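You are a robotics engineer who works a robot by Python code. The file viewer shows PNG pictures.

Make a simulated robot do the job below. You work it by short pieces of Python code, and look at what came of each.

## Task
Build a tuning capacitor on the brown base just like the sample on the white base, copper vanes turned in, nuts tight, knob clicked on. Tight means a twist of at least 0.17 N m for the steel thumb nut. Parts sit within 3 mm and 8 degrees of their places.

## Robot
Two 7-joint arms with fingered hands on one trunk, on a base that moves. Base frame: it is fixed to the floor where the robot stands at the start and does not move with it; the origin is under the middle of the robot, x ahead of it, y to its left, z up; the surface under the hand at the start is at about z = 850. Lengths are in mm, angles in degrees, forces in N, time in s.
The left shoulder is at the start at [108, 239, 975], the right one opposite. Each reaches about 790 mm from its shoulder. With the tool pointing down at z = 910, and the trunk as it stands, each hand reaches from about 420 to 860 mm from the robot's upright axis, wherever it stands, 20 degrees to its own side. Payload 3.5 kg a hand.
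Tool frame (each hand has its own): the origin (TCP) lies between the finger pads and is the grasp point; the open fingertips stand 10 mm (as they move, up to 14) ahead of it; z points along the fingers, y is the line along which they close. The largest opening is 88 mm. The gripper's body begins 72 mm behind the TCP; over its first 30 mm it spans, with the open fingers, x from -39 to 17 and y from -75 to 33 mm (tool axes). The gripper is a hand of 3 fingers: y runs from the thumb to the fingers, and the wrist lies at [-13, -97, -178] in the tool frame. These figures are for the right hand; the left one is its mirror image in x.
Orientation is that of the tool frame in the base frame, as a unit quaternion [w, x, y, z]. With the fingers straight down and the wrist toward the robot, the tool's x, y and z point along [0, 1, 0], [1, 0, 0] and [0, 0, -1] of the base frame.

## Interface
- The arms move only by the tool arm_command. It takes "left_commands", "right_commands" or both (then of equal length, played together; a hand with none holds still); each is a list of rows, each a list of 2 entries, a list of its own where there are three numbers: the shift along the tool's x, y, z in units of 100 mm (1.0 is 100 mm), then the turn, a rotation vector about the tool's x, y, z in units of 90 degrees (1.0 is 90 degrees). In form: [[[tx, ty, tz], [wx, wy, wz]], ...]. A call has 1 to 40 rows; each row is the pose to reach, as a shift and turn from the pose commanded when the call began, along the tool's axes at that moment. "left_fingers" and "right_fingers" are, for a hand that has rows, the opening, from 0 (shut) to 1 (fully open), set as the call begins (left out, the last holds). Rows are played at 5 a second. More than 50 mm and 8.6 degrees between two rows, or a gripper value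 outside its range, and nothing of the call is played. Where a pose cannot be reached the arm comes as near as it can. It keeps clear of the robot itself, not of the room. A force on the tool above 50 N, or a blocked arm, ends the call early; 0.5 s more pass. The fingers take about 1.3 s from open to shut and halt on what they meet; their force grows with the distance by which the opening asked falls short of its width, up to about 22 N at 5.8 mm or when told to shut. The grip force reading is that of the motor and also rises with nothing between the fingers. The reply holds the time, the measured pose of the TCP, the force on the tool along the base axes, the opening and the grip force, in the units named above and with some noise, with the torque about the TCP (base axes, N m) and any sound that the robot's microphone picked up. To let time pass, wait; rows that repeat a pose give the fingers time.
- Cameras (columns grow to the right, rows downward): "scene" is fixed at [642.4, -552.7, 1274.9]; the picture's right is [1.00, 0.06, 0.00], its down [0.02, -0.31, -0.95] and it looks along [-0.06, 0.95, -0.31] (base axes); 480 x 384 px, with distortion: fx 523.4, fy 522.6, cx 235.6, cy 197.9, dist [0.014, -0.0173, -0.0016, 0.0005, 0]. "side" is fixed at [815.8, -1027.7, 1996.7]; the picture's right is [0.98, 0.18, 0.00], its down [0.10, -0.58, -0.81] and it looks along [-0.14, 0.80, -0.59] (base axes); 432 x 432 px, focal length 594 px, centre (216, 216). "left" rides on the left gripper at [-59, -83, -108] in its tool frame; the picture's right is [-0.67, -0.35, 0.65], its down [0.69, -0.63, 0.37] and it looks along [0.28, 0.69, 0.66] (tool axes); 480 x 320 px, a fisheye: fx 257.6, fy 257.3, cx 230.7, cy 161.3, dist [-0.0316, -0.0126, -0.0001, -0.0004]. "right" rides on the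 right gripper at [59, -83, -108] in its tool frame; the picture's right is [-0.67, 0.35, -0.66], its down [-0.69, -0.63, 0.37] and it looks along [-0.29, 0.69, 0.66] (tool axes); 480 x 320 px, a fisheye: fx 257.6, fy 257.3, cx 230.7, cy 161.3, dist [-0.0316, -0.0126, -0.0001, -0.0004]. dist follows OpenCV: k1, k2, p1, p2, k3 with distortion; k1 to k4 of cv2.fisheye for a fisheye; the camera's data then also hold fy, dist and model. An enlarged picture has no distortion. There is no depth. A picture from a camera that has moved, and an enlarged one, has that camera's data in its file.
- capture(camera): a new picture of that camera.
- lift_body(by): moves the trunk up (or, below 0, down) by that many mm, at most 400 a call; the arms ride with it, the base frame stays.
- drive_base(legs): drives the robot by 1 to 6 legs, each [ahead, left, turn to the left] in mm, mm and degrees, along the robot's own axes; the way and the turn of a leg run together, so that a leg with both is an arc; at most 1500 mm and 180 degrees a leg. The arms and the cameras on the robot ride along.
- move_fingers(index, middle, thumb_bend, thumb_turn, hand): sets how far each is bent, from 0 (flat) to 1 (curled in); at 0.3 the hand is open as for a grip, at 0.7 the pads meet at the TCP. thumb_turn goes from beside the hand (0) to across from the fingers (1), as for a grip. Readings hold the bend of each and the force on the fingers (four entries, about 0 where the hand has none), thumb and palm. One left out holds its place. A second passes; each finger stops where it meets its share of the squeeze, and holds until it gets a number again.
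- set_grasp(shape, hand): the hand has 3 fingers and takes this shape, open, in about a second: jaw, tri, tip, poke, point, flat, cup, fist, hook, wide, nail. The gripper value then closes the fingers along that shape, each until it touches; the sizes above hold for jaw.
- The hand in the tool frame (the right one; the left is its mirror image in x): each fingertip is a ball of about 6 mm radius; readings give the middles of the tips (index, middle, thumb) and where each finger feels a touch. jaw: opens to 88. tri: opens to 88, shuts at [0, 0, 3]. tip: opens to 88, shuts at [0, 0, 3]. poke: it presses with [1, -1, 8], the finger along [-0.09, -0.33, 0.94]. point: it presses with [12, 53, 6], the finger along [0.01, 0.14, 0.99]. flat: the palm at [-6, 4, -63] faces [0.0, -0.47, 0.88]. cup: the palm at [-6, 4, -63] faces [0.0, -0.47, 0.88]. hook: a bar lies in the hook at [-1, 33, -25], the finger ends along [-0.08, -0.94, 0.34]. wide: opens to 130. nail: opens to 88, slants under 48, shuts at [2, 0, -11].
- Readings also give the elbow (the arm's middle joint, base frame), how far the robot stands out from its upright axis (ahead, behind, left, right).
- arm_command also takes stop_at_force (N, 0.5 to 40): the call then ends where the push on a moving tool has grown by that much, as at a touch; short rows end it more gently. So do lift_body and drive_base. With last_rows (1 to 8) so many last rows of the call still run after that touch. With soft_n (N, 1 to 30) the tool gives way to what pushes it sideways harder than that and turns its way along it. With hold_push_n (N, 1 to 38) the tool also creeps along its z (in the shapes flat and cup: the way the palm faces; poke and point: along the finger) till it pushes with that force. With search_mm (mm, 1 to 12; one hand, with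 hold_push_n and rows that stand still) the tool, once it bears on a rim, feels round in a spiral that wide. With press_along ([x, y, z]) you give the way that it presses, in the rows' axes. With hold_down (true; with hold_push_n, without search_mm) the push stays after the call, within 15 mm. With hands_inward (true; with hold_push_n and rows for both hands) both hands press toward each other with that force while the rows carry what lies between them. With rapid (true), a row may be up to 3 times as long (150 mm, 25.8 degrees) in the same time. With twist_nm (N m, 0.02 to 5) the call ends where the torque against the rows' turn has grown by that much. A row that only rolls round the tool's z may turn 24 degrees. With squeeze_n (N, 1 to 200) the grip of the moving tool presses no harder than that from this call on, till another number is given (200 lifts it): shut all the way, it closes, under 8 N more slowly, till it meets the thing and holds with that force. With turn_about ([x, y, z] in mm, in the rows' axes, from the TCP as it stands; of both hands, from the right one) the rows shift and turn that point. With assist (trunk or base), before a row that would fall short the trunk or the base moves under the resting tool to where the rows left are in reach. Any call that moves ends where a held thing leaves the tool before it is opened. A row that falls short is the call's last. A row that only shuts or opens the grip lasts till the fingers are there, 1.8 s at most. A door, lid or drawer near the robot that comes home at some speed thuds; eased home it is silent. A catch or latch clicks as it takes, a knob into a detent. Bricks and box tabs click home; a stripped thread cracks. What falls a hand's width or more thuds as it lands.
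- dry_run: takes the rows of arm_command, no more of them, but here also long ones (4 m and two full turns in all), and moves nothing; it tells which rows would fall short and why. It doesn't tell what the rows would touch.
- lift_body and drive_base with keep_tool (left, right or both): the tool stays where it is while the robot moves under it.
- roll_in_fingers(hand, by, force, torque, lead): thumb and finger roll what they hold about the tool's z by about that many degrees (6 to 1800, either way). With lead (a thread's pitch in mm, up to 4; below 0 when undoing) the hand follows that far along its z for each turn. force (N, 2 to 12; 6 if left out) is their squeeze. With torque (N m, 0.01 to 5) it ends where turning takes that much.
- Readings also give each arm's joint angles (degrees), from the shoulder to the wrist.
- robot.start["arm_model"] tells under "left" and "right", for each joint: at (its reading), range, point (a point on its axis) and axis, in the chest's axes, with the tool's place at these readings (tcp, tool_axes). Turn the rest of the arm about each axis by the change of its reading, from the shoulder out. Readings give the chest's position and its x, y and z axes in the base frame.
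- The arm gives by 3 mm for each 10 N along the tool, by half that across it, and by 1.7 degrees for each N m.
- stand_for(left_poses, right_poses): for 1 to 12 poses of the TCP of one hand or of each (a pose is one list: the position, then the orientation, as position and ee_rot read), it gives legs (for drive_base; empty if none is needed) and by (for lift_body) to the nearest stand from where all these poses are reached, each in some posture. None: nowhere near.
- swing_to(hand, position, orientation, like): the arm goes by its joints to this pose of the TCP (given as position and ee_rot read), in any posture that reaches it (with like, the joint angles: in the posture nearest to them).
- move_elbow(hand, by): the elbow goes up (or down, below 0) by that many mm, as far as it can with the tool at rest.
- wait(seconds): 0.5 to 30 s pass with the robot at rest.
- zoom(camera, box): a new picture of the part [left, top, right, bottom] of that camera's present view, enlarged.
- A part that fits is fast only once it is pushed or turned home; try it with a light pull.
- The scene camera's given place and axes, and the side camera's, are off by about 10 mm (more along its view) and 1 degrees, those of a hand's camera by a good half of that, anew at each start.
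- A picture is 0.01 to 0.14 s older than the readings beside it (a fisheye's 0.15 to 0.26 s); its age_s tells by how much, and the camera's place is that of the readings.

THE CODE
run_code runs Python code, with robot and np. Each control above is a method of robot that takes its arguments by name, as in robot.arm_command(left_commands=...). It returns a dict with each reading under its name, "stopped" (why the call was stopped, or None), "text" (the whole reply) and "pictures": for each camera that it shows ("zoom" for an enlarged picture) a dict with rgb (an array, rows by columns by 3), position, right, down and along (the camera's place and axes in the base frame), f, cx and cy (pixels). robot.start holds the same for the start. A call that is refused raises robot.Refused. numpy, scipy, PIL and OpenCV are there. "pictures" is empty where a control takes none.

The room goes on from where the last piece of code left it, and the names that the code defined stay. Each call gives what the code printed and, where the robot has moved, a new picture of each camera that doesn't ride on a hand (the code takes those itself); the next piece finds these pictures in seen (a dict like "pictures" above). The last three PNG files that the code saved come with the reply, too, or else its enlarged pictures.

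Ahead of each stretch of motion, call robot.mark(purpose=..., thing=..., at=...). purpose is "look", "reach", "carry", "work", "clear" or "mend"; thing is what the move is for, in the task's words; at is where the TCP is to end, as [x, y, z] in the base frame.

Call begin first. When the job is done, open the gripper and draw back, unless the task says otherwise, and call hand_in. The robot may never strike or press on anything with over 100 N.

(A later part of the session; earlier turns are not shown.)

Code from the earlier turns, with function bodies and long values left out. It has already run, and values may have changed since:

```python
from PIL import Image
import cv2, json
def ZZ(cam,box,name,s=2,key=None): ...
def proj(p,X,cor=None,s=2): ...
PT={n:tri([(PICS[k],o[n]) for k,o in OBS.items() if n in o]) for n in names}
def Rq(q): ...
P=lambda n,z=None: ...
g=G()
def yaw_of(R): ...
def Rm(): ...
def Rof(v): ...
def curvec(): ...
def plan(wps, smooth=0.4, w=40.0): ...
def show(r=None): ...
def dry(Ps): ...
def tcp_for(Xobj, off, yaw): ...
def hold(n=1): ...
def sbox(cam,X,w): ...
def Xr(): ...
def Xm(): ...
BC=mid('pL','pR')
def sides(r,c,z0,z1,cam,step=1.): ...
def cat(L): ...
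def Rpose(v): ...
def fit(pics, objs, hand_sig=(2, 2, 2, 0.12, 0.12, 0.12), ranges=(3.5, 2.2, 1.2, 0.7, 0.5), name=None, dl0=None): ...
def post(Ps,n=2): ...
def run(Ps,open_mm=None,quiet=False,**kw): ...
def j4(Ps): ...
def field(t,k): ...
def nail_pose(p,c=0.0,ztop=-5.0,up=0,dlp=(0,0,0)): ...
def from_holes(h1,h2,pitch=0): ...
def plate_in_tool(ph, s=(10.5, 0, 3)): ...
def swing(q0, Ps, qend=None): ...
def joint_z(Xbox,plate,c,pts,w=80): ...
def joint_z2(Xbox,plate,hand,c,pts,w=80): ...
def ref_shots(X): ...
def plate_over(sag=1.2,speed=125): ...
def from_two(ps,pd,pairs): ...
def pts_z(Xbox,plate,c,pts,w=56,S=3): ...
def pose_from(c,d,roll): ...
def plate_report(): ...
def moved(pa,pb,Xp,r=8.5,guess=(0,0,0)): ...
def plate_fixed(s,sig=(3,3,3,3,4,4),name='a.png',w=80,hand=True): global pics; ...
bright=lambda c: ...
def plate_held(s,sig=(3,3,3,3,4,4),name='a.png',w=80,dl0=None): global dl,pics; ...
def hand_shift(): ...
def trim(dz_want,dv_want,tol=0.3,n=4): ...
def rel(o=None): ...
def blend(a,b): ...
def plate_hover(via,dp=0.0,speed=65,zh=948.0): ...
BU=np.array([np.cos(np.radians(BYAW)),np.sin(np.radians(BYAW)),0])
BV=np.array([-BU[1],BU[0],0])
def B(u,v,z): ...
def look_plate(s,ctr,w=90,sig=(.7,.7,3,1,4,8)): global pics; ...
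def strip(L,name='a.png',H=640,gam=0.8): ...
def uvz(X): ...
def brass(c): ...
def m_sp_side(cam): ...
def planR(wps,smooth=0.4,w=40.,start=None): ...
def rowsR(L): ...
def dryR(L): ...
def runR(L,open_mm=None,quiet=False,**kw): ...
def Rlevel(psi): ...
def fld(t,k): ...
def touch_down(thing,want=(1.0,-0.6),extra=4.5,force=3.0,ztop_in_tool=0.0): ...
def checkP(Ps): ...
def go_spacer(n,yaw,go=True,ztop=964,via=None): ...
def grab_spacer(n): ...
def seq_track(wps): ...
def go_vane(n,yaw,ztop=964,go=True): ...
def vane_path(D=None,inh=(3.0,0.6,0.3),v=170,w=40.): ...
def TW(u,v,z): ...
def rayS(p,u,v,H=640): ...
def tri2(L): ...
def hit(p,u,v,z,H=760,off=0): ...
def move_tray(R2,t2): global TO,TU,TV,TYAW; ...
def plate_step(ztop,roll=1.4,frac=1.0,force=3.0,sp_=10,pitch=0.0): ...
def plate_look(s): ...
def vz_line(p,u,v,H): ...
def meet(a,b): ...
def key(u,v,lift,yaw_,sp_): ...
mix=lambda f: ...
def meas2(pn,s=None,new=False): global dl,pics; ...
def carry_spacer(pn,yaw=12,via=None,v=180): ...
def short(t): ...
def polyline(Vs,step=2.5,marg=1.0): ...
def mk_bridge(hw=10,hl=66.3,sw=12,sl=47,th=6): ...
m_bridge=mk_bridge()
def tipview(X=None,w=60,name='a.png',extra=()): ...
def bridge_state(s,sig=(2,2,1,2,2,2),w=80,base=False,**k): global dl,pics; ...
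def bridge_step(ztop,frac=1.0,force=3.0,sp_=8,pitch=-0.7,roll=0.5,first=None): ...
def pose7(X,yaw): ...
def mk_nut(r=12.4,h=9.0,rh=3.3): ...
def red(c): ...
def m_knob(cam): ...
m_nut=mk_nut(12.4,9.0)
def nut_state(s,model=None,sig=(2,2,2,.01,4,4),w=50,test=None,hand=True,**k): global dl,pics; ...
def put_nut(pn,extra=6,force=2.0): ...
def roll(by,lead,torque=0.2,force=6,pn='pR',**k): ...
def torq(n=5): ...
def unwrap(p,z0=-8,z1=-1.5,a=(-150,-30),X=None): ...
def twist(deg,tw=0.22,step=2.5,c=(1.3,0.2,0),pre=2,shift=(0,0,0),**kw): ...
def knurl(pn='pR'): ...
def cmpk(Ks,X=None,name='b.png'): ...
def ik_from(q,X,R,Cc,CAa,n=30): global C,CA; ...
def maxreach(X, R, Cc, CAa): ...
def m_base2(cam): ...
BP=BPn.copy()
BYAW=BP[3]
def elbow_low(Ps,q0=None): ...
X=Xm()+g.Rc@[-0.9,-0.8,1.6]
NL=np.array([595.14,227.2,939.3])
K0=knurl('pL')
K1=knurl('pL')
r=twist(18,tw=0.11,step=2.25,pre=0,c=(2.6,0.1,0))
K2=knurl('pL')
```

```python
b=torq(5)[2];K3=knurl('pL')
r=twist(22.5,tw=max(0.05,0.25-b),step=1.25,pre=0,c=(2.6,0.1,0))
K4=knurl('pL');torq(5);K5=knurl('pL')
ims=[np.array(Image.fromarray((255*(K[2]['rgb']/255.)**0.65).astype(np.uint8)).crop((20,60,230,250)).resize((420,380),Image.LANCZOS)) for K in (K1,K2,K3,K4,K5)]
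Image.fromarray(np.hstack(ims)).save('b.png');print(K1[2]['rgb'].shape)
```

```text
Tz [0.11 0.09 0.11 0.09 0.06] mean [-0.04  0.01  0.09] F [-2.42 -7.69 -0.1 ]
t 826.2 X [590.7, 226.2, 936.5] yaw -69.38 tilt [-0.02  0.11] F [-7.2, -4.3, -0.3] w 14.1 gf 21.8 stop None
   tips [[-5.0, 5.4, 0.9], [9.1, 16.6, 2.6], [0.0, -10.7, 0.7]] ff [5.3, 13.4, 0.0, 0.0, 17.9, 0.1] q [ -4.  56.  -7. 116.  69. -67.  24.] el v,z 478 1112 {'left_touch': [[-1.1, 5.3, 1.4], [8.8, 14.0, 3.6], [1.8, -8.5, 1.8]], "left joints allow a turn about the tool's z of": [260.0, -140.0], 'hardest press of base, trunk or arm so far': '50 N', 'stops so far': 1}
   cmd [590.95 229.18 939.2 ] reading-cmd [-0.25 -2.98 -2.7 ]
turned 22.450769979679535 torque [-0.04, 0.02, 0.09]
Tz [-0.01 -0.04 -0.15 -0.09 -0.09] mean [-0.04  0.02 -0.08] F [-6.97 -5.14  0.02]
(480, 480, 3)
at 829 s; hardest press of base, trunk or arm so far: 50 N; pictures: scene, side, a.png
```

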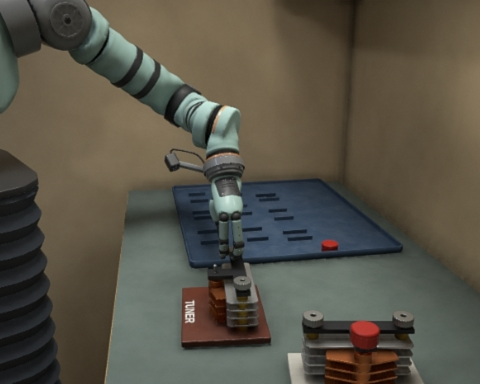

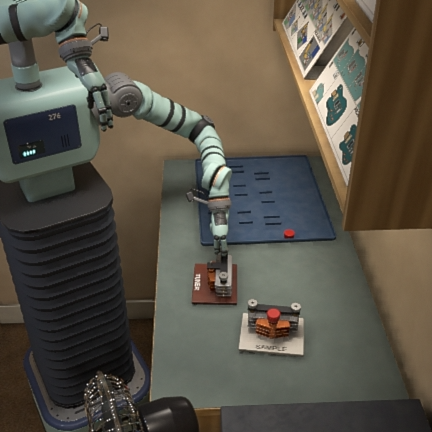

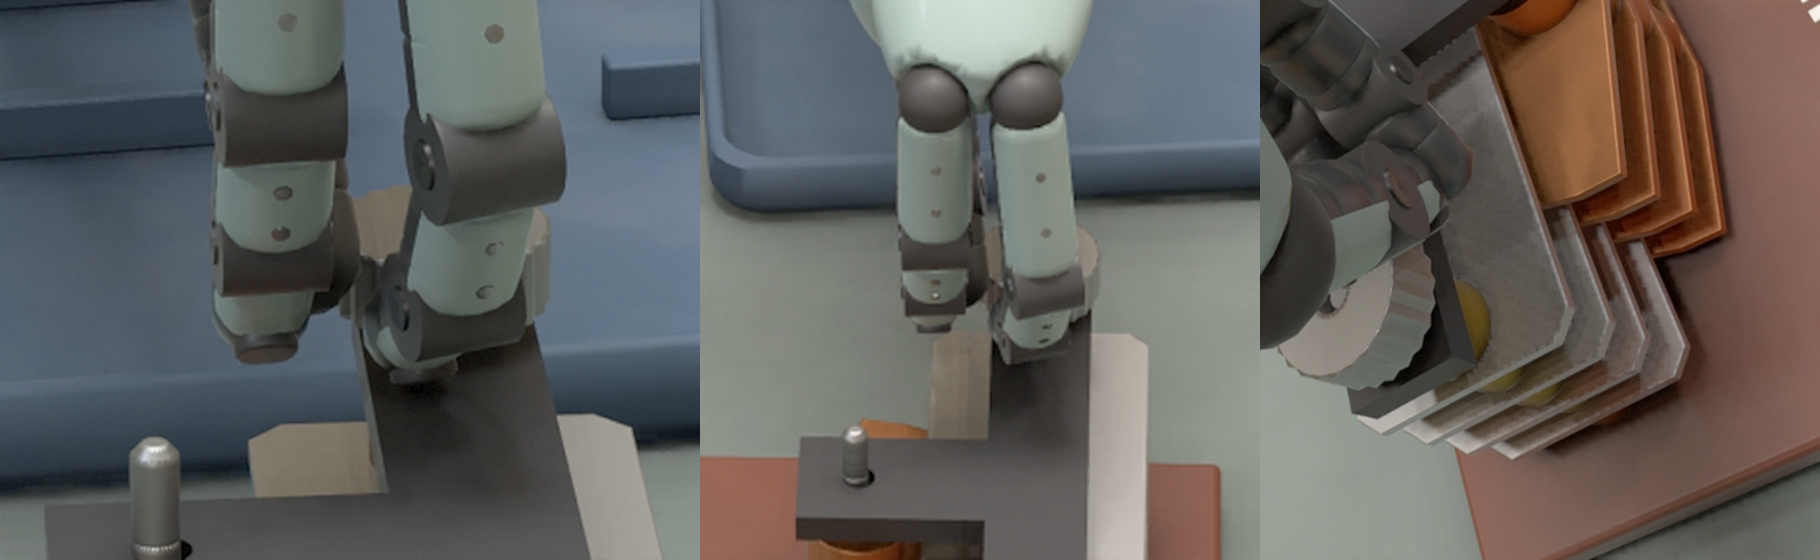

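```python
robot.mark(purpose='mend',thing='thumb nut',at=list(Xr()))
r=run(hold(2),open_mm=56);print(r['left_ft_torque'])
p2=[ZZ('scene',sbox('scene',B(-8,0,920),100),None),ZZ('side',sbox('side',B(-8,0,920),72),None)]
strip(p2+[ZZ('left',[150,100,380,320],None)],'b.png',H=620,gam=0.7)
b0=np.array([BC[0]+6,BC[1]+0,926.1,7,-0.1,-0.1])
o,_,sd=fit(p2,[(m_bridge,b0,(5,5,.2,4,.2,.2),None)],name='a.png',ranges=(6,4,3,2,1.2,.7,.5));print(o[0],g.fitinfo)
```

```text
t 830.4 X [591.2, 224.4, 936.7] yaw -69.72 tilt [-0.02  0.11] F [-0.1, 0.1, 0.3] w 55.5 gf 0.1 stop None
   tips [[-4.9, 33.9, 2.8], [9.0, 34.0, 3.3], [0.6, -35.1, 2.7]] ff [0.1, 0.0, 0.0, 0.0, 0.1, 0.1] q [ -4.  56.  -7. 116.  69. -67.  24.] el v,z 479 1113 {'left_mean force': [-0.93, -2.64, 0.42], 'right_mean force': [0.23, 0.13, 0.15], "left joints allow a turn about the tool's z of": [260.0, -130.0], 'hardest press of base, trunk or arm so far': '50 N', 'stops so far': 1}
   cmd [590.95 229.18 939.2 ] reading-cmd [ 0.25 -4.78 -2.5 ]
[-0.01, 0.0, 0.03]
[613.64 180.11 926.03   8.42  -0.26  -0.1 ] [('scene', 0, 95, 113), ('side', 0, 123, 153)]
at 830 s; hardest press of base, trunk or arm so far: 50 N; pictures: scene, side, b.png, a.png
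```

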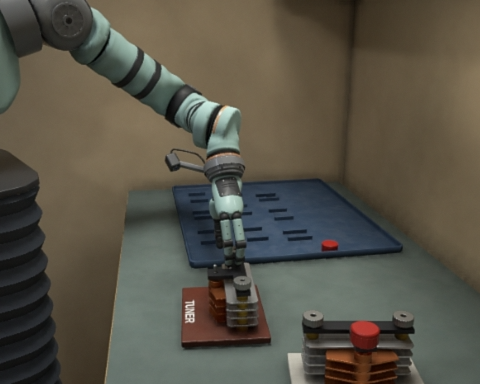

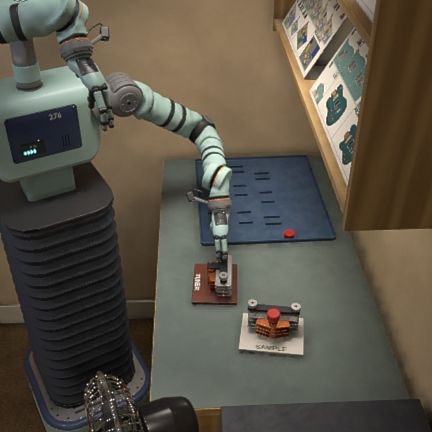

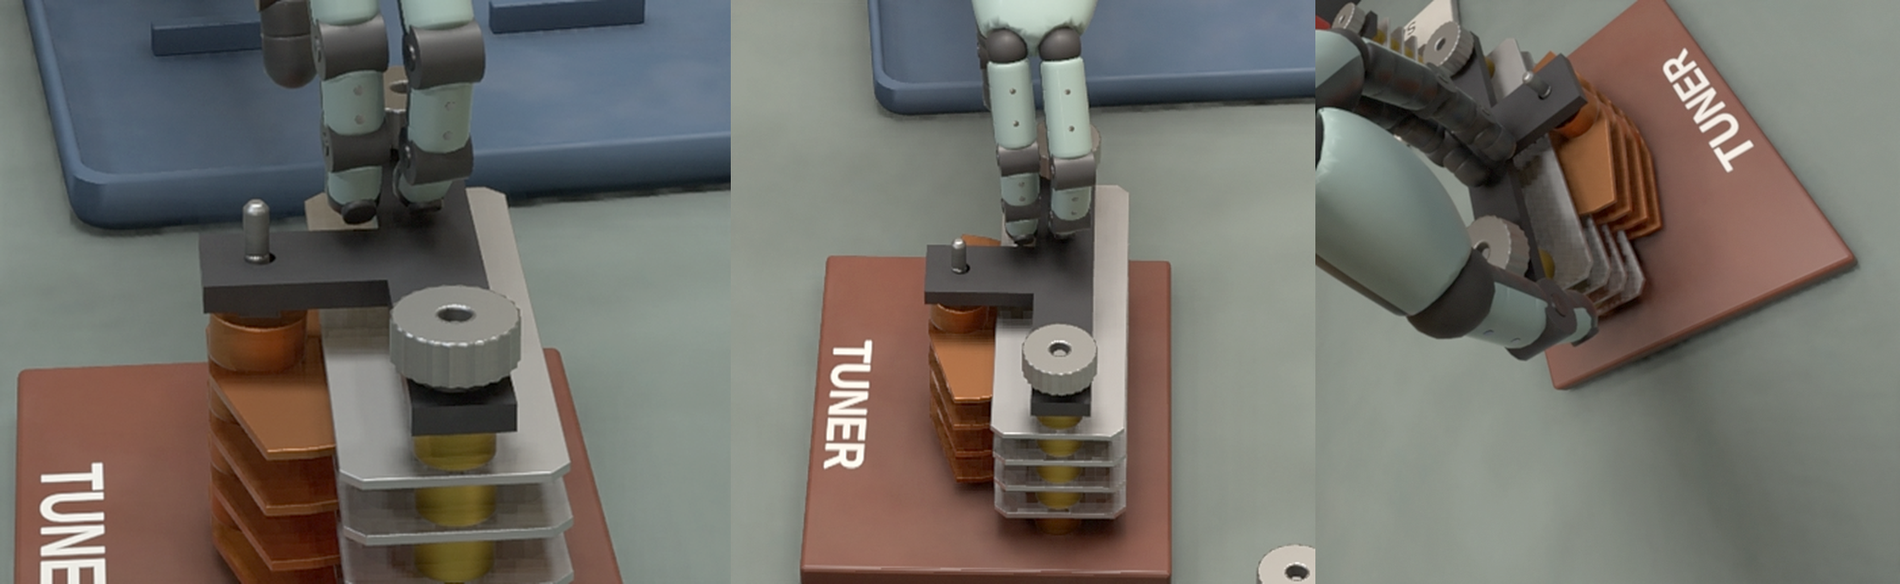

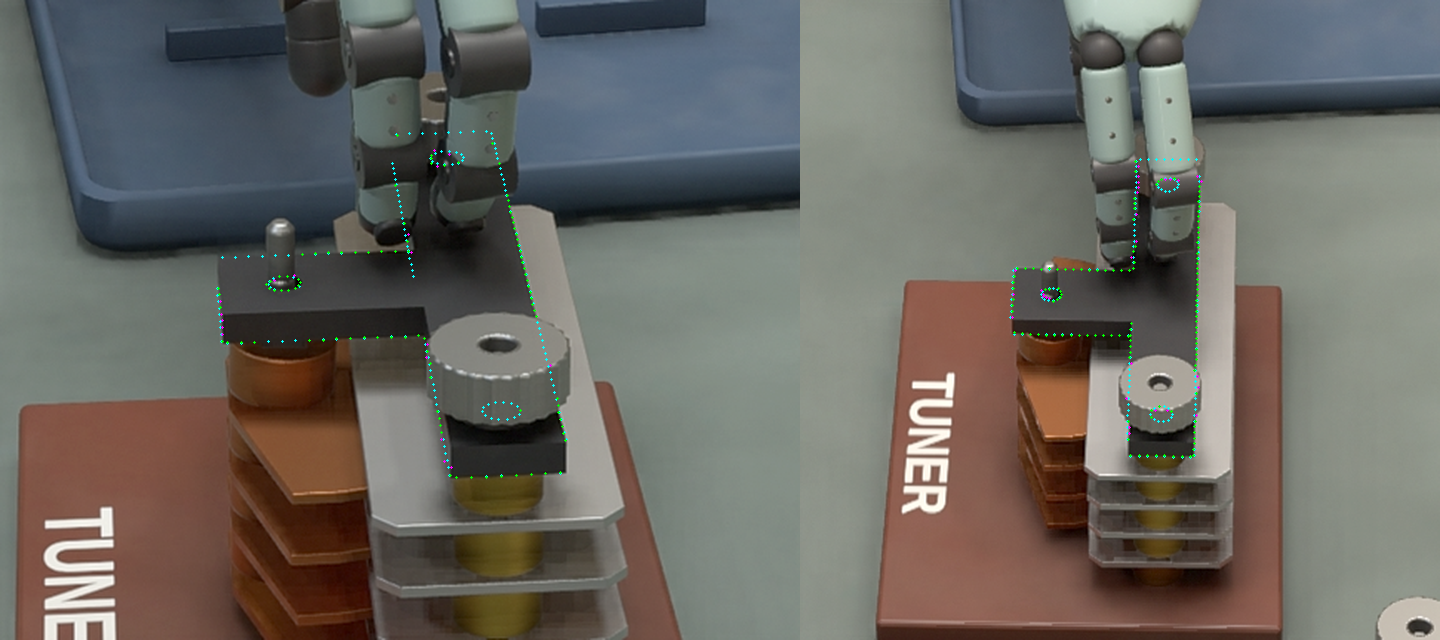

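```python
def m_top(cam):
    # both nuts and the shaft pin, in the base's frame (z 0 = post tops)
    def sh(m,d): P_,T_,N_=m(cam-np.array(d));return P_+d,T_,N_
    return cat([sh(m_nut,[0,-53.8,2.9]),sh(m_nut,[0,53.8,2.95]),sides(2.5,(-34.93,0),-8,0,cam,1)])
def fit_base(b0,sig=(2,2,.1,2,.01,.01),ranges=(2,1.2,.7,.5)):
    global BP,BYAW,BU,BV
    p2=[ZZ('scene',sbox('scene',np.array([b0[0]-12,b0[1],928]),80),None),ZZ('side',sbox('side',np.array([b0[0]-12,b0[1],928]),60),None)]
    R=Rpose(b0);o,_,sd=fit(p2,[(m_top,b0,sig,None),(m_bridge,[*(b0[:3]+R@[0.65,0.05,-10.25]),b0[3]-0.1,-0.15,-0.15],(2,2,.2,2,.2,.2),None)],name='a.png',ranges=ranges)
    print('base',o[0],sd[6:10],'bridge',o[1],g.fitinfo);BP=o[0].copy();BP[2]=936.3;BC[:2]=BP[:2];BYAW=BP[3];R=Rpose(BP);BU=R[:,0];BV=R[:,1]
    PT['pL']=BP[:3]+R@[0,53.8,0];PT['pR']=BP[:3]+R@[0,-53.8,0];PT['sh']=BP[:3]+R@[-34.93,0,2];print(PT['pL'],PT['pR'],PT['sh'])
fit_base(np.array([613.0,180.0,936.3,8.5,0,0]))
NL=P('pL',939.3);it=(NL-Xr())@g.Rc;print('nut in tool by reading',it)
X=Xm()+g.Rc@[it[0]+0.4,it[1]+0.2,-1.0]
robot.mark(purpose='mend',thing='thumb nut',at=list(X))
r=run(post(plan([(*X,None,18)],smooth=0.3),1),open_mm=36)
print('nut in tool by reading',(NL-Xr())@g.Rc)
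tipview(w=50,name='b.png',extra=[NL])
```

```text
base [613.09 179.84 936.29   8.44   0.     0.  ] [0.04 0.15 0.08 0.05] bridge [613.6  180.4  925.93   8.46  -0.19  -0.12] [('scene', 0, 112, 135), ('scene', 1, 90, 107), ('side', 0, 129, 152), ('side', 1, 119, 152)]
[605.2  233.06 936.3 ] [620.99 126.62 936.3 ] [578.54 174.71 938.3 ]
nut in tool by reading [16.11 -3.35 -2.6 ]
t 832.1 X [607.8, 237.7, 936.3] yaw -69.72 tilt [-0.13  0.09] F [0.0, -0.2, 0.3] w 36.2 gf 0.0 stop None
   tips [[-5.0, 23.9, 3.2], [8.7, 23.7, 3.0], [0.3, -25.3, 2.5]] ff [0.0, 0.0, 0.0, 0.1, 0.0, 0.0] q [ -5.  58.  -6. 114.  72. -65.  20.] el v,z 483 1123 {"left joints allow a turn about the tool's z of": [250.0, -160.0], 'hardest press of base, trunk or arm so far': '50 N', 'stops so far': 1}
   cmd [605.39 237.78 940.2 ] reading-cmd [ 2.41 -0.08 -3.9 ]
nut in tool by reading [-4.03  3.47 -3.  ]
at 832 s; hardest press of base, trunk or arm so far: 50 N; pictures: scene, side, a.png, b.png
```

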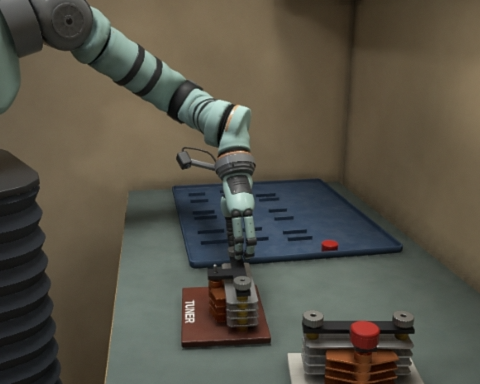

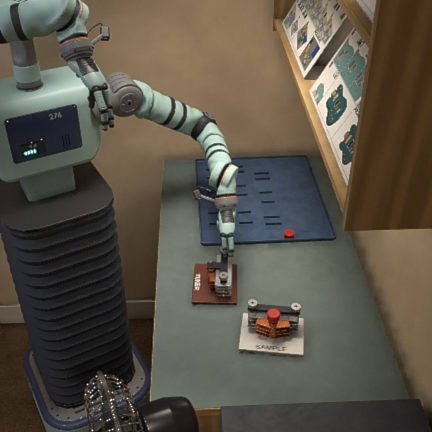

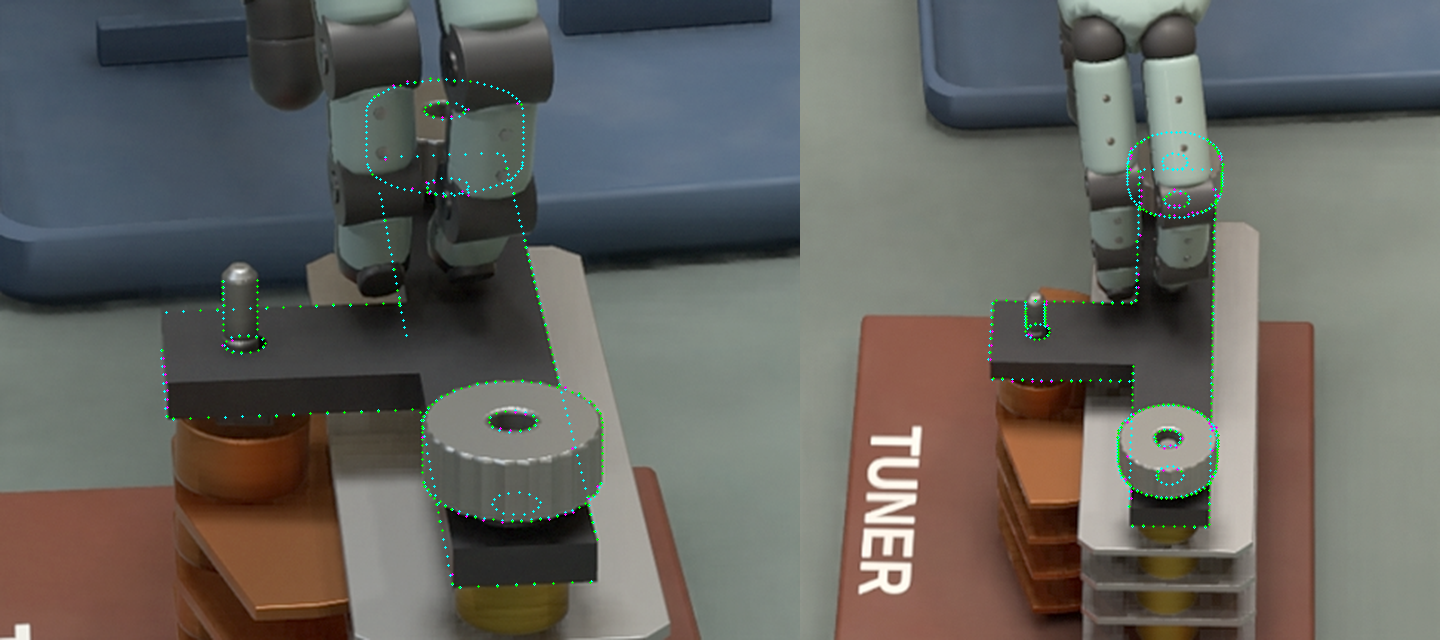

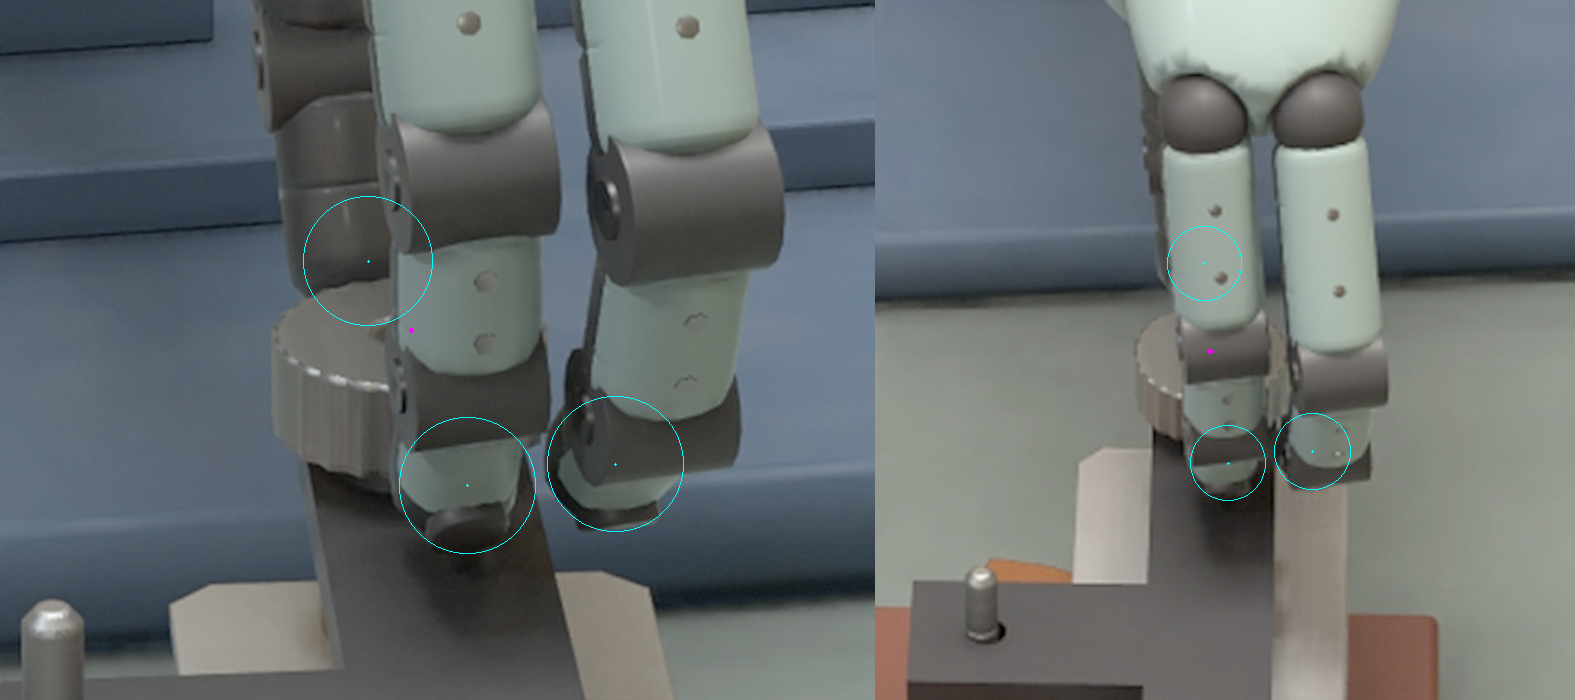

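```python
it=(NL-Xr())@g.Rc;X=Xm()+g.Rc@[it[0]+0.5,it[1]+0.1,-0.5]
robot.mark(purpose='mend',thing='thumb nut',at=list(X))
r=run(post(plan([(*X,None,10)],smooth=0.2),2),open_mm=31)
print('nut in tool by reading',(NL-Xr())@g.Rc)
nut_state([*NL,0,0,0],sig=(.1,.1,.1,.01,.01,.01))
tipview(w=50,name='b.png',extra=[NL])
```

```text
t 833.7 X [604.9, 232.8, 938.0] yaw -69.72 tilt [-0.15  0.21] F [0.0, -0.5, -0.1] w 30.0 gf 0.0 stop None
   tips [[-5.2, 21.1, 4.4], [8.7, 21.2, 5.0], [0.2, -21.6, 2.3]] ff [0.0, 0.0, 0.0, 0.1, 0.1, 0.1] q [ -4.  57.  -6. 114.  72. -65.  21.] el v,z 479 1121 {'left_mean force': [0.07, -0.06, -0.3], 'right_mean force': [-0.12, 0.41, -0.62], "left joints allow a turn about the tool's z of": [250.0, -160.0], 'hardest press of base, trunk or arm so far': '50 N', 'stops so far': 1}
   cmd [603.29 233.22 940.7 ] reading-cmd [ 1.61 -0.42 -2.7 ]
nut in tool by reading [ 0.37 -0.14 -1.3 ]
thing [605.16 233.03 939.26   0.    -0.     0.  ] sd [0.05 0.09 0.07 0.01 0.01 0.01] hand [ 1.88 -0.19 -1.17] reading [ 1.61 -0.42 -2.7 ] [('left', 0, 66, 72), ('scene', 0, 47, 57), ('side', 0, 26, 48)]
  in tool (reading) [ 0.33 -0.13 -1.26] (hand cam) [-0.01 -0.01  0.28]
at 834 s; hardest press of base, trunk or arm so far: 50 N; pictures: scene, side, a.png, b.png
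```

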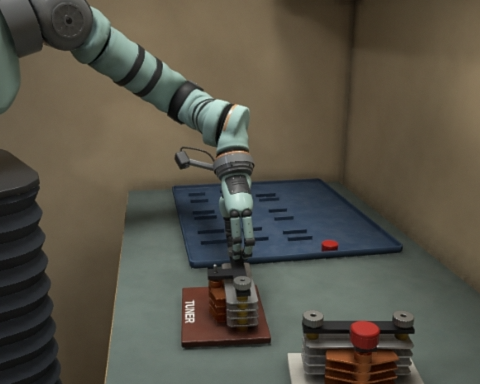

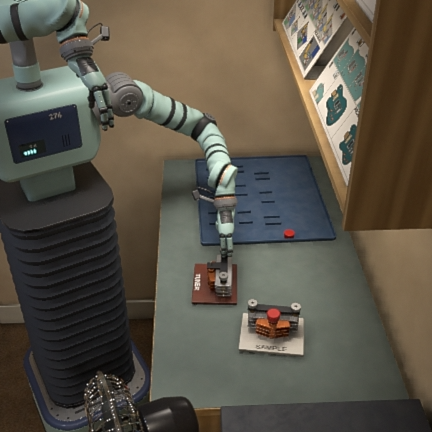

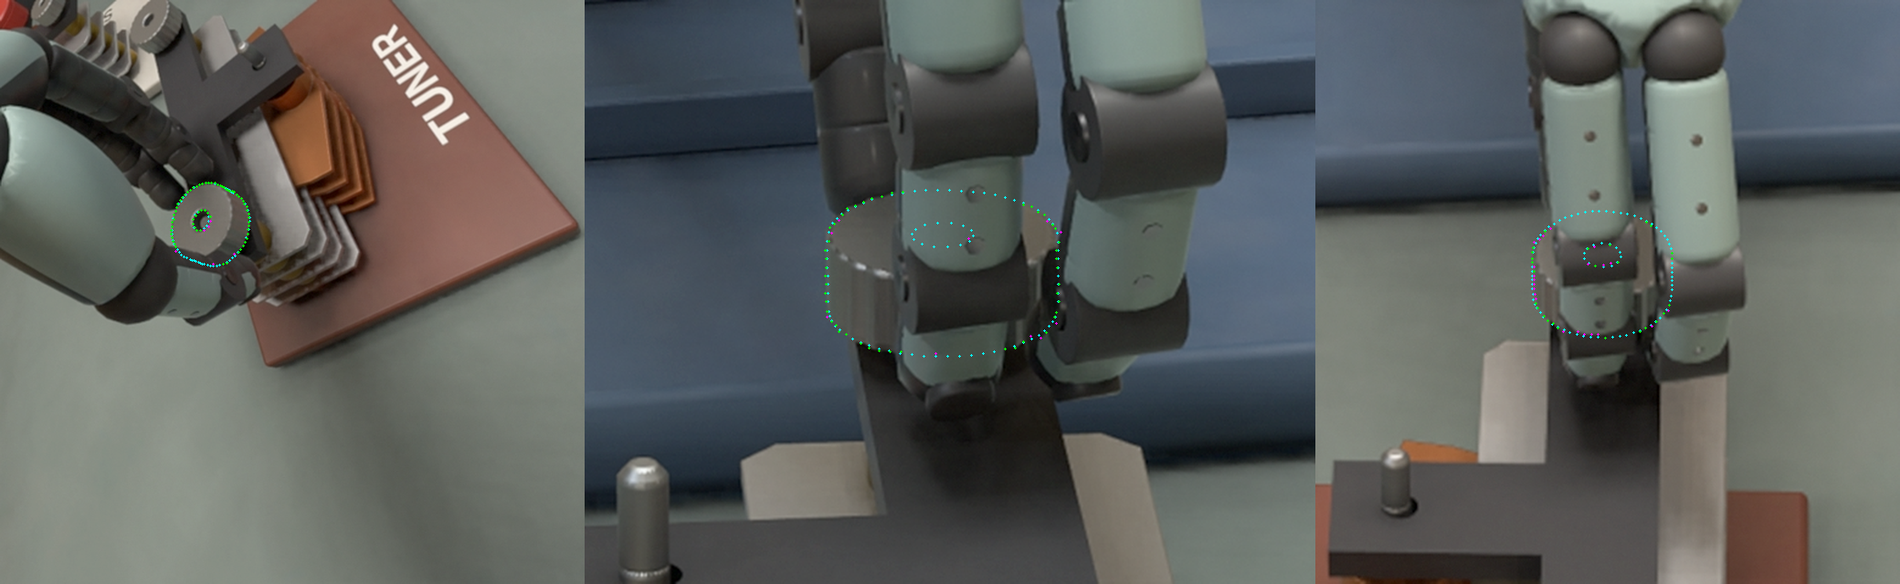

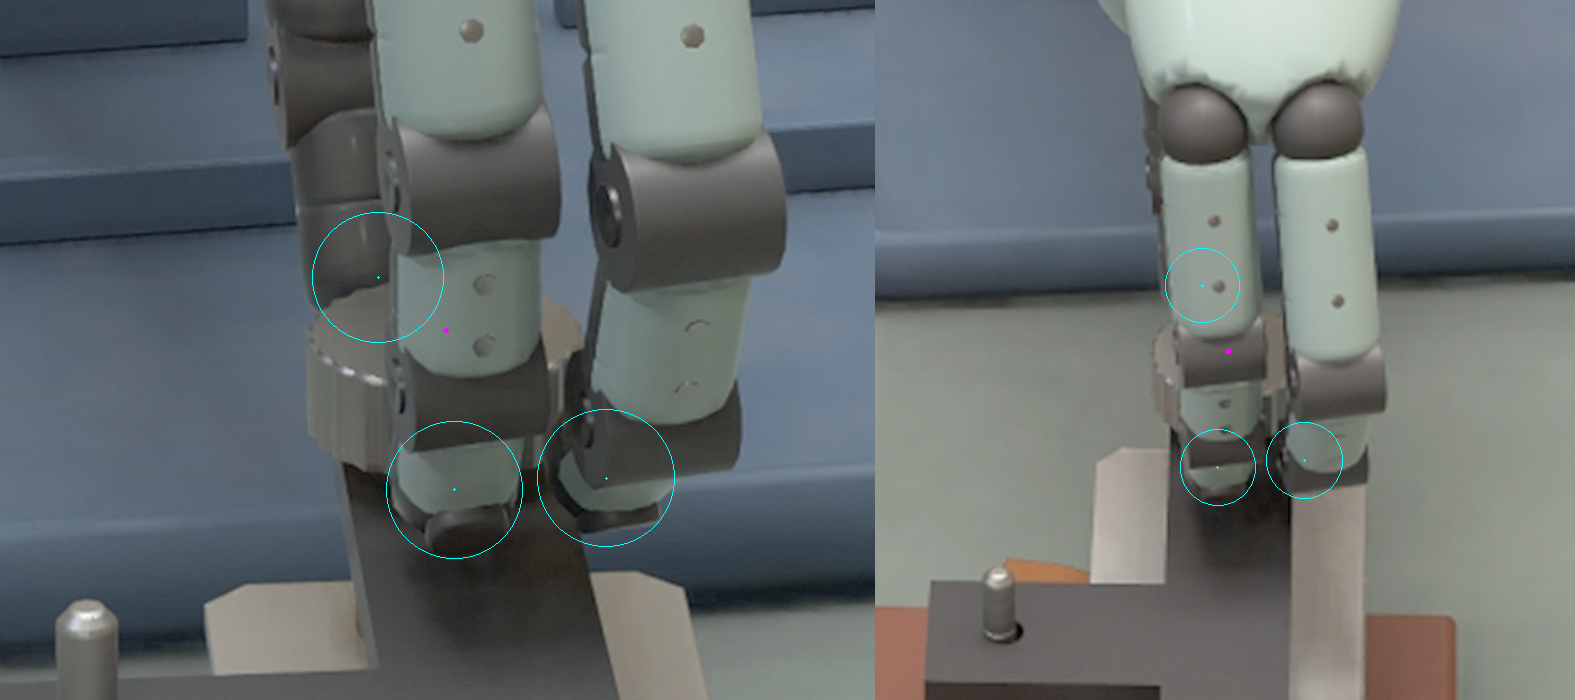

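```python
K0=knurl('pL')
robot.mark(purpose='work',thing='thumb nut',at=list(Xr()))
def tighten(deg,tw,c=(0.2,0,0),step=4):
    v=curvec();A=v[:3]+g.Rc@np.array(c);Ps=[v.copy() for _ in range(3)];ym=yaw_of(Rm())
    for a in np.arange(step,deg+1e-6,step):
        w=v.copy();w[3]-=a;w[:3]=A-Rof(w)@np.array(c);Ps.append(w)
    Ps=np.array(Ps);t=dry(Ps)
    if not t.startswith('every'): print(t);return
    r=run(Ps,twist_nm=tw,open_mm=0,squeeze_n=200,quiet=True);r1=r
    w=[robot.wait(seconds=0.5) for _ in range(2)]
    r2=robot.arm_command(left_commands=[[[0,0,0],[0,0,0]]]*2,left_fingers=38/88.);g.r=r2;g.log.append(r2['text'])
    show(r1);print('turned',(ym-yaw_of(Rq(r1['left_ee_rot']))+180)%360-180,'Tz',r1['left_ft_torque'][2],[x['left_ft_torque'][2] for x in w],'F',[x['left_mean force'] for x in w]);show(r2)
    g.Xc=Xr();g.Rc=Rm()
tighten(28,0.23)
K1=knurl('pL');fit_base(BP.copy());strip(K0+K1,'b.png',H=400,gam=0.65)
```

```text
t 837.2 X [602.6, 231.8, 938.7] yaw -97.68 tilt [-0.36 -0.21] F [-7.5, 0.1, 0.0] w 14.3 gf 21.4 stop None
   tips [[-4.0, 13.5, 2.9], [9.8, 13.5, 3.4], [-4.0, -15.1, 2.1]] ff [14.7, 11.4, 0.0, 0.0, 22.8, 0.0] q [  1.  62. -10. 104.  99. -66. -19.] el v,z 461 1139 {'left_touch': [[-2.8, 10.0, 3.3], [7.4, 10.2, 2.6], [-3.6, -11.7, 2.4]], "left joints allow a turn about the tool's z of": [220.0, -190.0], 'hardest press of base, trunk or arm so far': '50 N', 'stops so far': 1}
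turned 27.963955265266804 Tz 0.14 [0.13, 0.21] F [[-7.77, 0.38, -0.14], [-8.43, 1.11, 0.48]]
t 840.6 X [602.1, 232.1, 938.6] yaw -97.45 tilt [-0.35 -0.09] F [-0.3, -0.2, 0.3] w 37.2 gf 0.0 stop None
   tips [[-5.1, 25.2, 2.2], [8.3, 24.8, 4.1], [-0.6, -25.9, 2.6]] ff [0.0, 0.0, 0.1, 0.1, 0.0, 0.1] q [  1.  62. -10. 105.  99. -66. -18.] el v,z 463 1141 {'left_mean force': [-1.13, 0.52, -0.03], 'right_mean force': [-0.01, -0.02, -0.02], "left joints allow a turn about the tool's z of": [230.0, -180.0], 'hardest press of base, trunk or arm so far': '50 N', 'stops so far': 1}
base [613.53 179.8  936.29   7.95   0.     0.  ] [0.03 0.14 0.08 0.03] bridge [614.07 180.27 926.02   7.96  -0.11  -0.2 ] [('scene', 0, 143, 162), ('scene', 1, 113, 131), ('side', 0, 136, 165), ('side', 1, 123, 152)]
[606.09 233.08 936.3 ] [620.97 126.51 936.3 ] [578.94 174.97 938.3 ]
at 841 s; hardest press of base, trunk or arm so far: 50 N; pictures: scene, side, a.png, b.png
```

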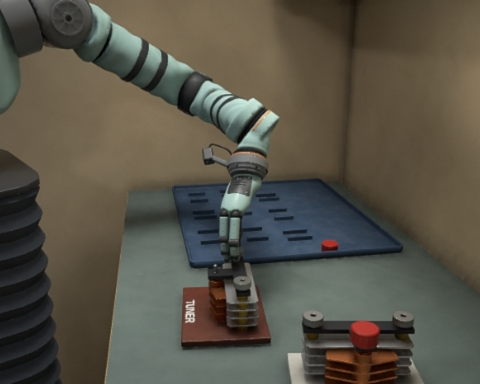

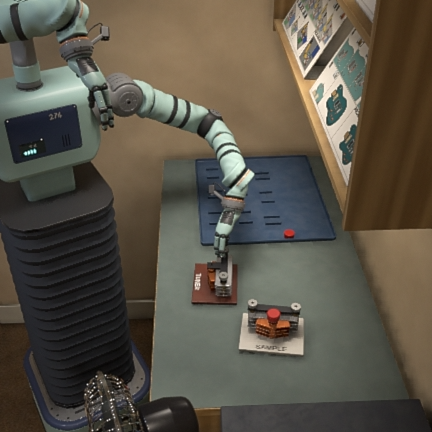

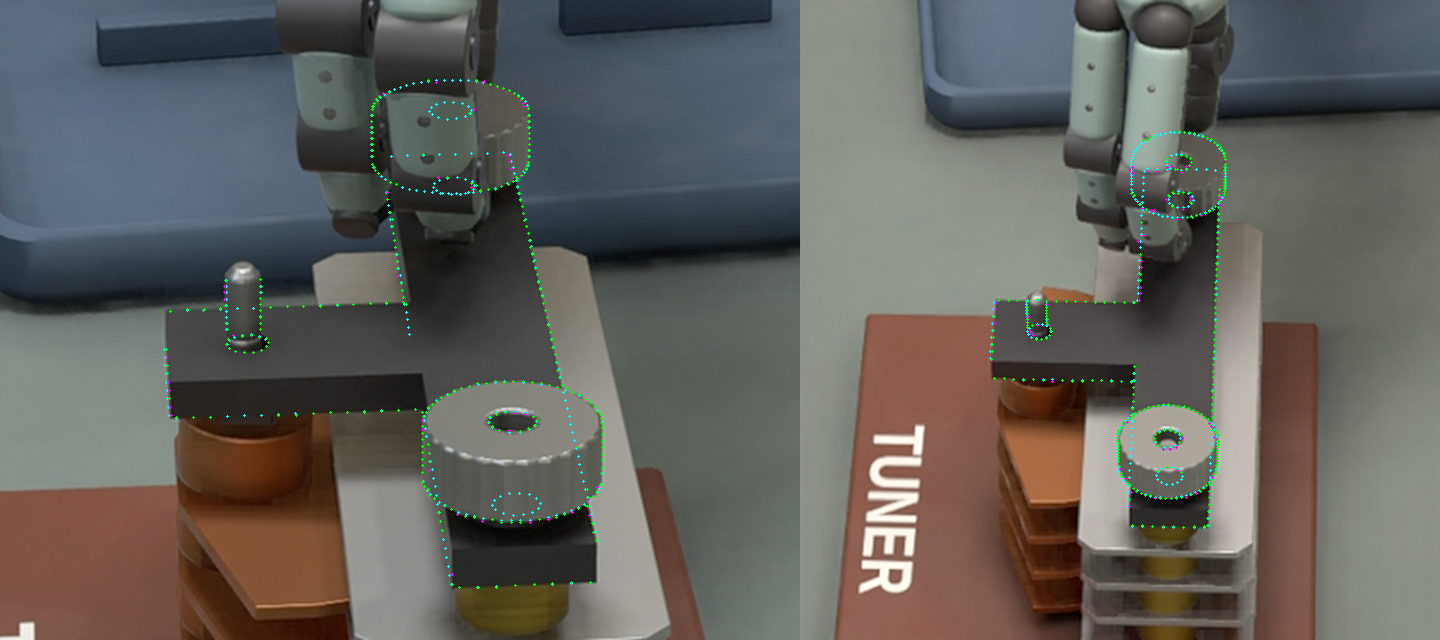

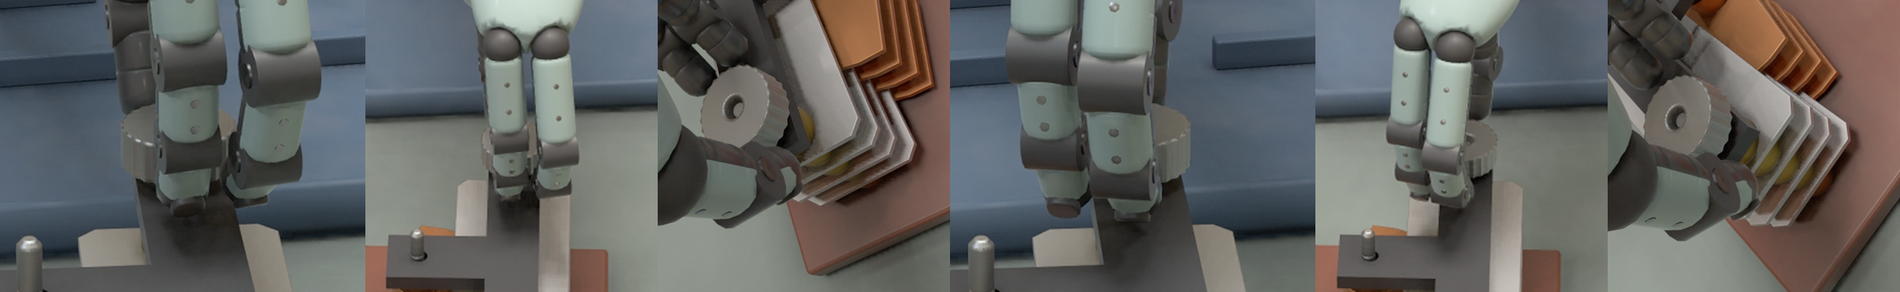

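```python
def unwrap2(p,X,a=(-180,0),z=(-1.0,-8)):
    an=np.radians(np.arange(a[0],a[1],0.12));zs=np.arange(z[0],z[1],-0.06)
    Pp=np.stack(np.broadcast_arrays(X[0]+12.2*np.cos(an)[None],X[1]+12.2*np.sin(an)[None],X[2]+zs[:,None]),-1)
    uv=(proj(p,Pp,s=1)-0.5).astype(np.float32);return cv2.remap(p['rgb'],uv[...,0],uv[...,1],cv2.INTER_CUBIC)
def polar(p,X,a=(-180,180),r=(10,14.5)):
    an=np.radians(np.arange(a[0],a[1],0.24));rs=np.arange(r[0],r[1],0.04)
    Pp=np.stack(np.broadcast_arrays(X[0]+rs[:,None]*np.cos(an)[None],X[1]+rs[:,None]*np.sin(an)[None],X[2]-0.3+0*rs[:,None]),-1)
    uv=(proj(p,Pp,s=1)-0.5).astype(np.float32);return cv2.remap(p['rgb'],uv[...,0],uv[...,1],cv2.INTER_CUBIC)
def grid(im,step):
    im=(255*np.clip(im/im.max(),0,1)**0.7).astype(np.uint8).copy()
    for k in np.arange(0,im.shape[1],step): im[:10,int(k)]=[255,0,0]
    return im
N0=NL.copy();N1_=P('pL',939.3)
im=np.vstack([grid(unwrap2(K0[0],N0),125),grid(unwrap2(K1[0],N1_),125),grid(polar(K0[0],N0),62.5),grid(polar(K1[0],N1_),62.5),grid(polar(K0[1],N0),62.5),grid(polar(K1[1],N1_),62.5)]);Image.fromarray(im).save('a.png')
strip([K0[2],K1[2]],'b.png',H=900,gam=0.65)
```

```text
at 841 s; hardest press of base, trunk or arm so far: 50 N; pictures: a.png, b.png
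```

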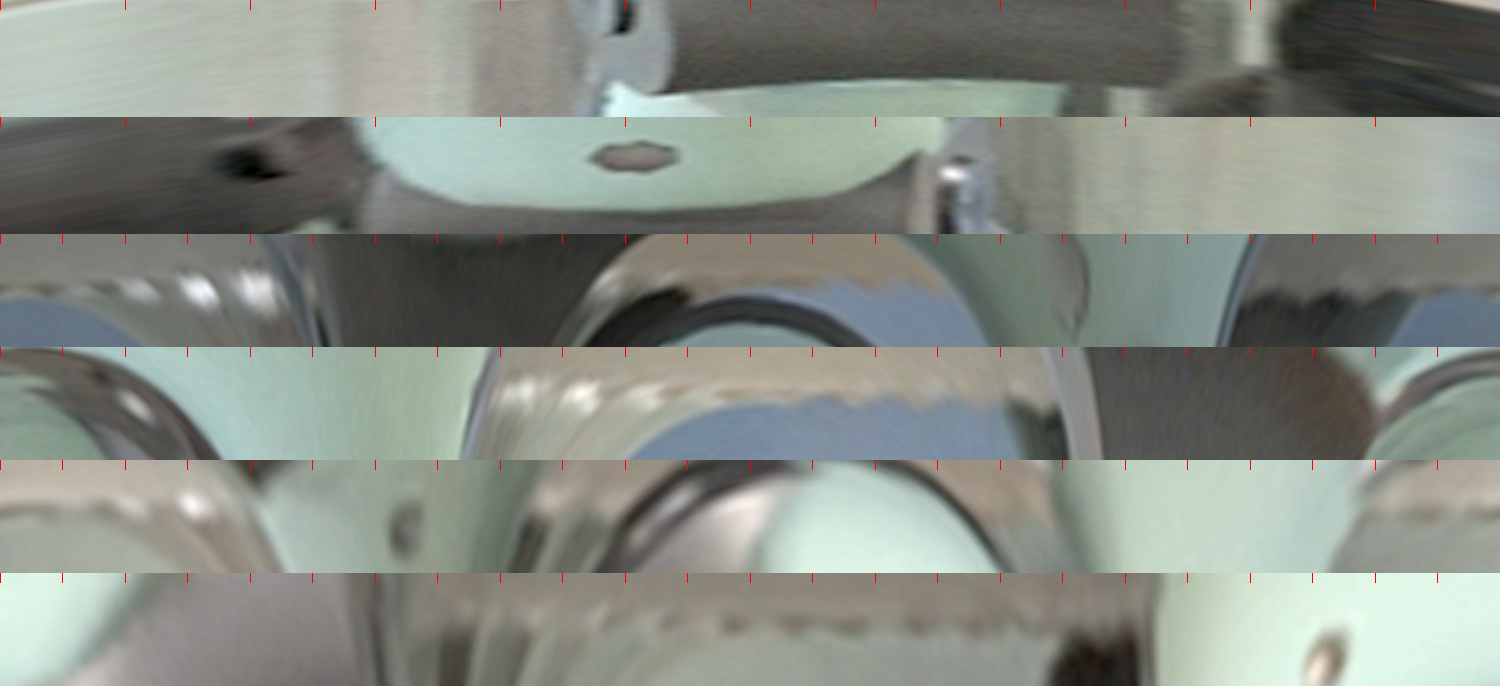

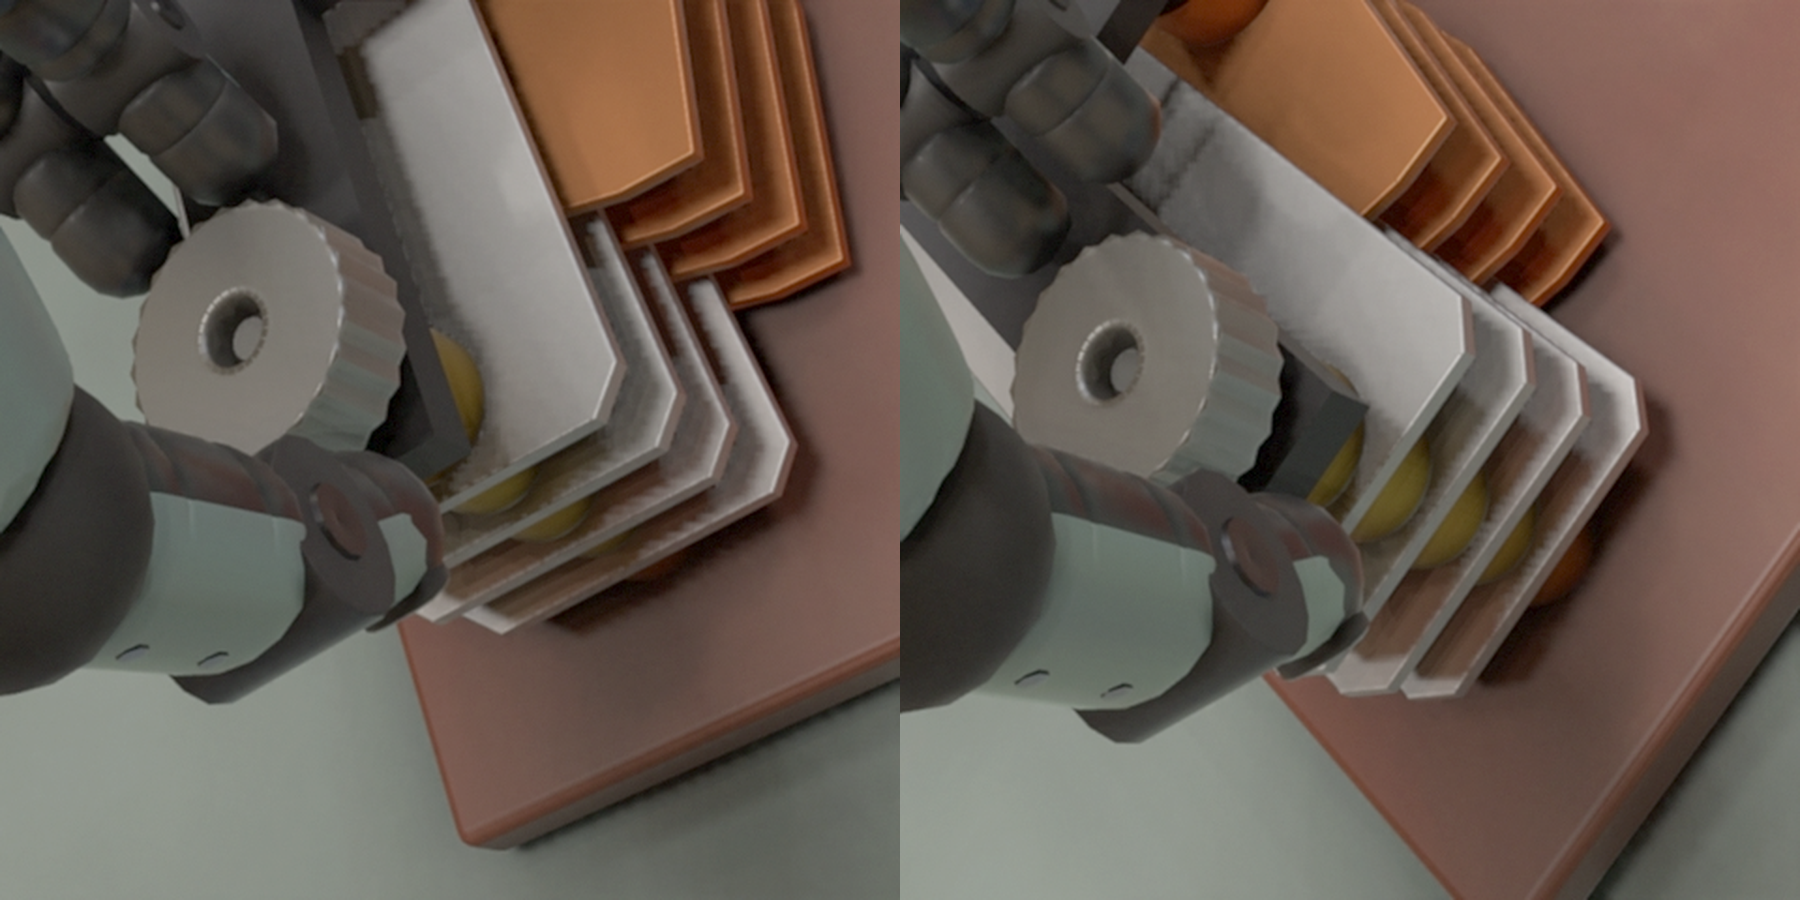

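```python
NL=P('pL',939.2);X=Xm();y0=yaw_of(g.Rc);c=np.array([-0.5,0,0]);Ps=[]
ys=np.linspace(y0,24,17)[1:]
for k,yw in enumerate(ys):
    Xt=tcp_for(NL,c,yw);Xt[2]=938.2+(3 if k<13 else 3-(k-12));f=min(1,(k+1)/3);Ps.append([*(X+(Xt-X)*f),yw,0,0])
Ps=post(np.array(Ps),1)
if checkP(Ps):
    robot.mark(purpose='mend',thing='thumb nut',at=list(Ps[-1][:3]))
    r=run(Ps,open_mm=46)
    r=robot.set_grasp(shape='tri',hand='left');g.r=r;show()
    nut_state([*NL,0,0,0],sig=(1,1,1,.01,.01,.01))
```

```text
17 every row is in reach j4 max 121 j6 min -142 j7 max 123 el v max 479 end [   9.   15.   -1.  113.   32. -142.  123.]
t 844.5 X [608.0, 234.4, 937.0] yaw 23.51 tilt [0.35 0.32] F [0.4, 0.3, 0.5] w 44.4 gf 0.1 stop None
   tips [[-5.4, 28.6, 2.7], [8.6, 29.6, 3.4], [0.1, -30.0, 2.6]] ff [0.0, 0.0, 0.0, 0.0, 0.0, 0.1] q [   9.   13.    0.  113.   31. -140.  120.] el v,z 338 1002 {"left joints allow a turn about the tool's z of": [350.0, -70.0], 'hardest press of base, trunk or arm so far': '50 N', 'stops so far': 1}
   cmd [605.89 233.54 938.2 ] reading-cmd [ 2.11  0.86 -1.2 ]
t 845.4 X [608.0, 234.2, 937.0] yaw 23.51 tilt [0.35 0.32] F [-0.5, -0.5, -0.1] w 81.7 gf 0.0 stop None
   tips [[-6.4, 45.8, 3.1], [8.0, 49.5, 3.7], [-0.2, -49.0, 1.5]] ff [0.0, 0.1, 0.0, 0.1, 0.0, 0.0] q [   9.   14.    0.  113.   31. -140.  120.] el v,z 338 1002 {'hardest press of base, trunk or arm so far': '50 N', 'stops so far': 1}
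thing [606.01 233.27 939.09   0.     0.     0.  ] sd [0.04 0.2  0.12 0.01 0.01 0.01] hand [1.53 0.34 1.72] reading [ 2.11  0.66 -1.2 ] [('left', 0, 83, 90), ('scene', 0, 84, 90), ('side', 0, 77, 90)]
  in tool (reading) [-0.04 -2.2  -2.09] (hand cam) [ 0.03 -1.54  0.83]
at 846 s; hardest press of base, trunk or arm so far: 50 N; pictures: scene, side, a.png
```

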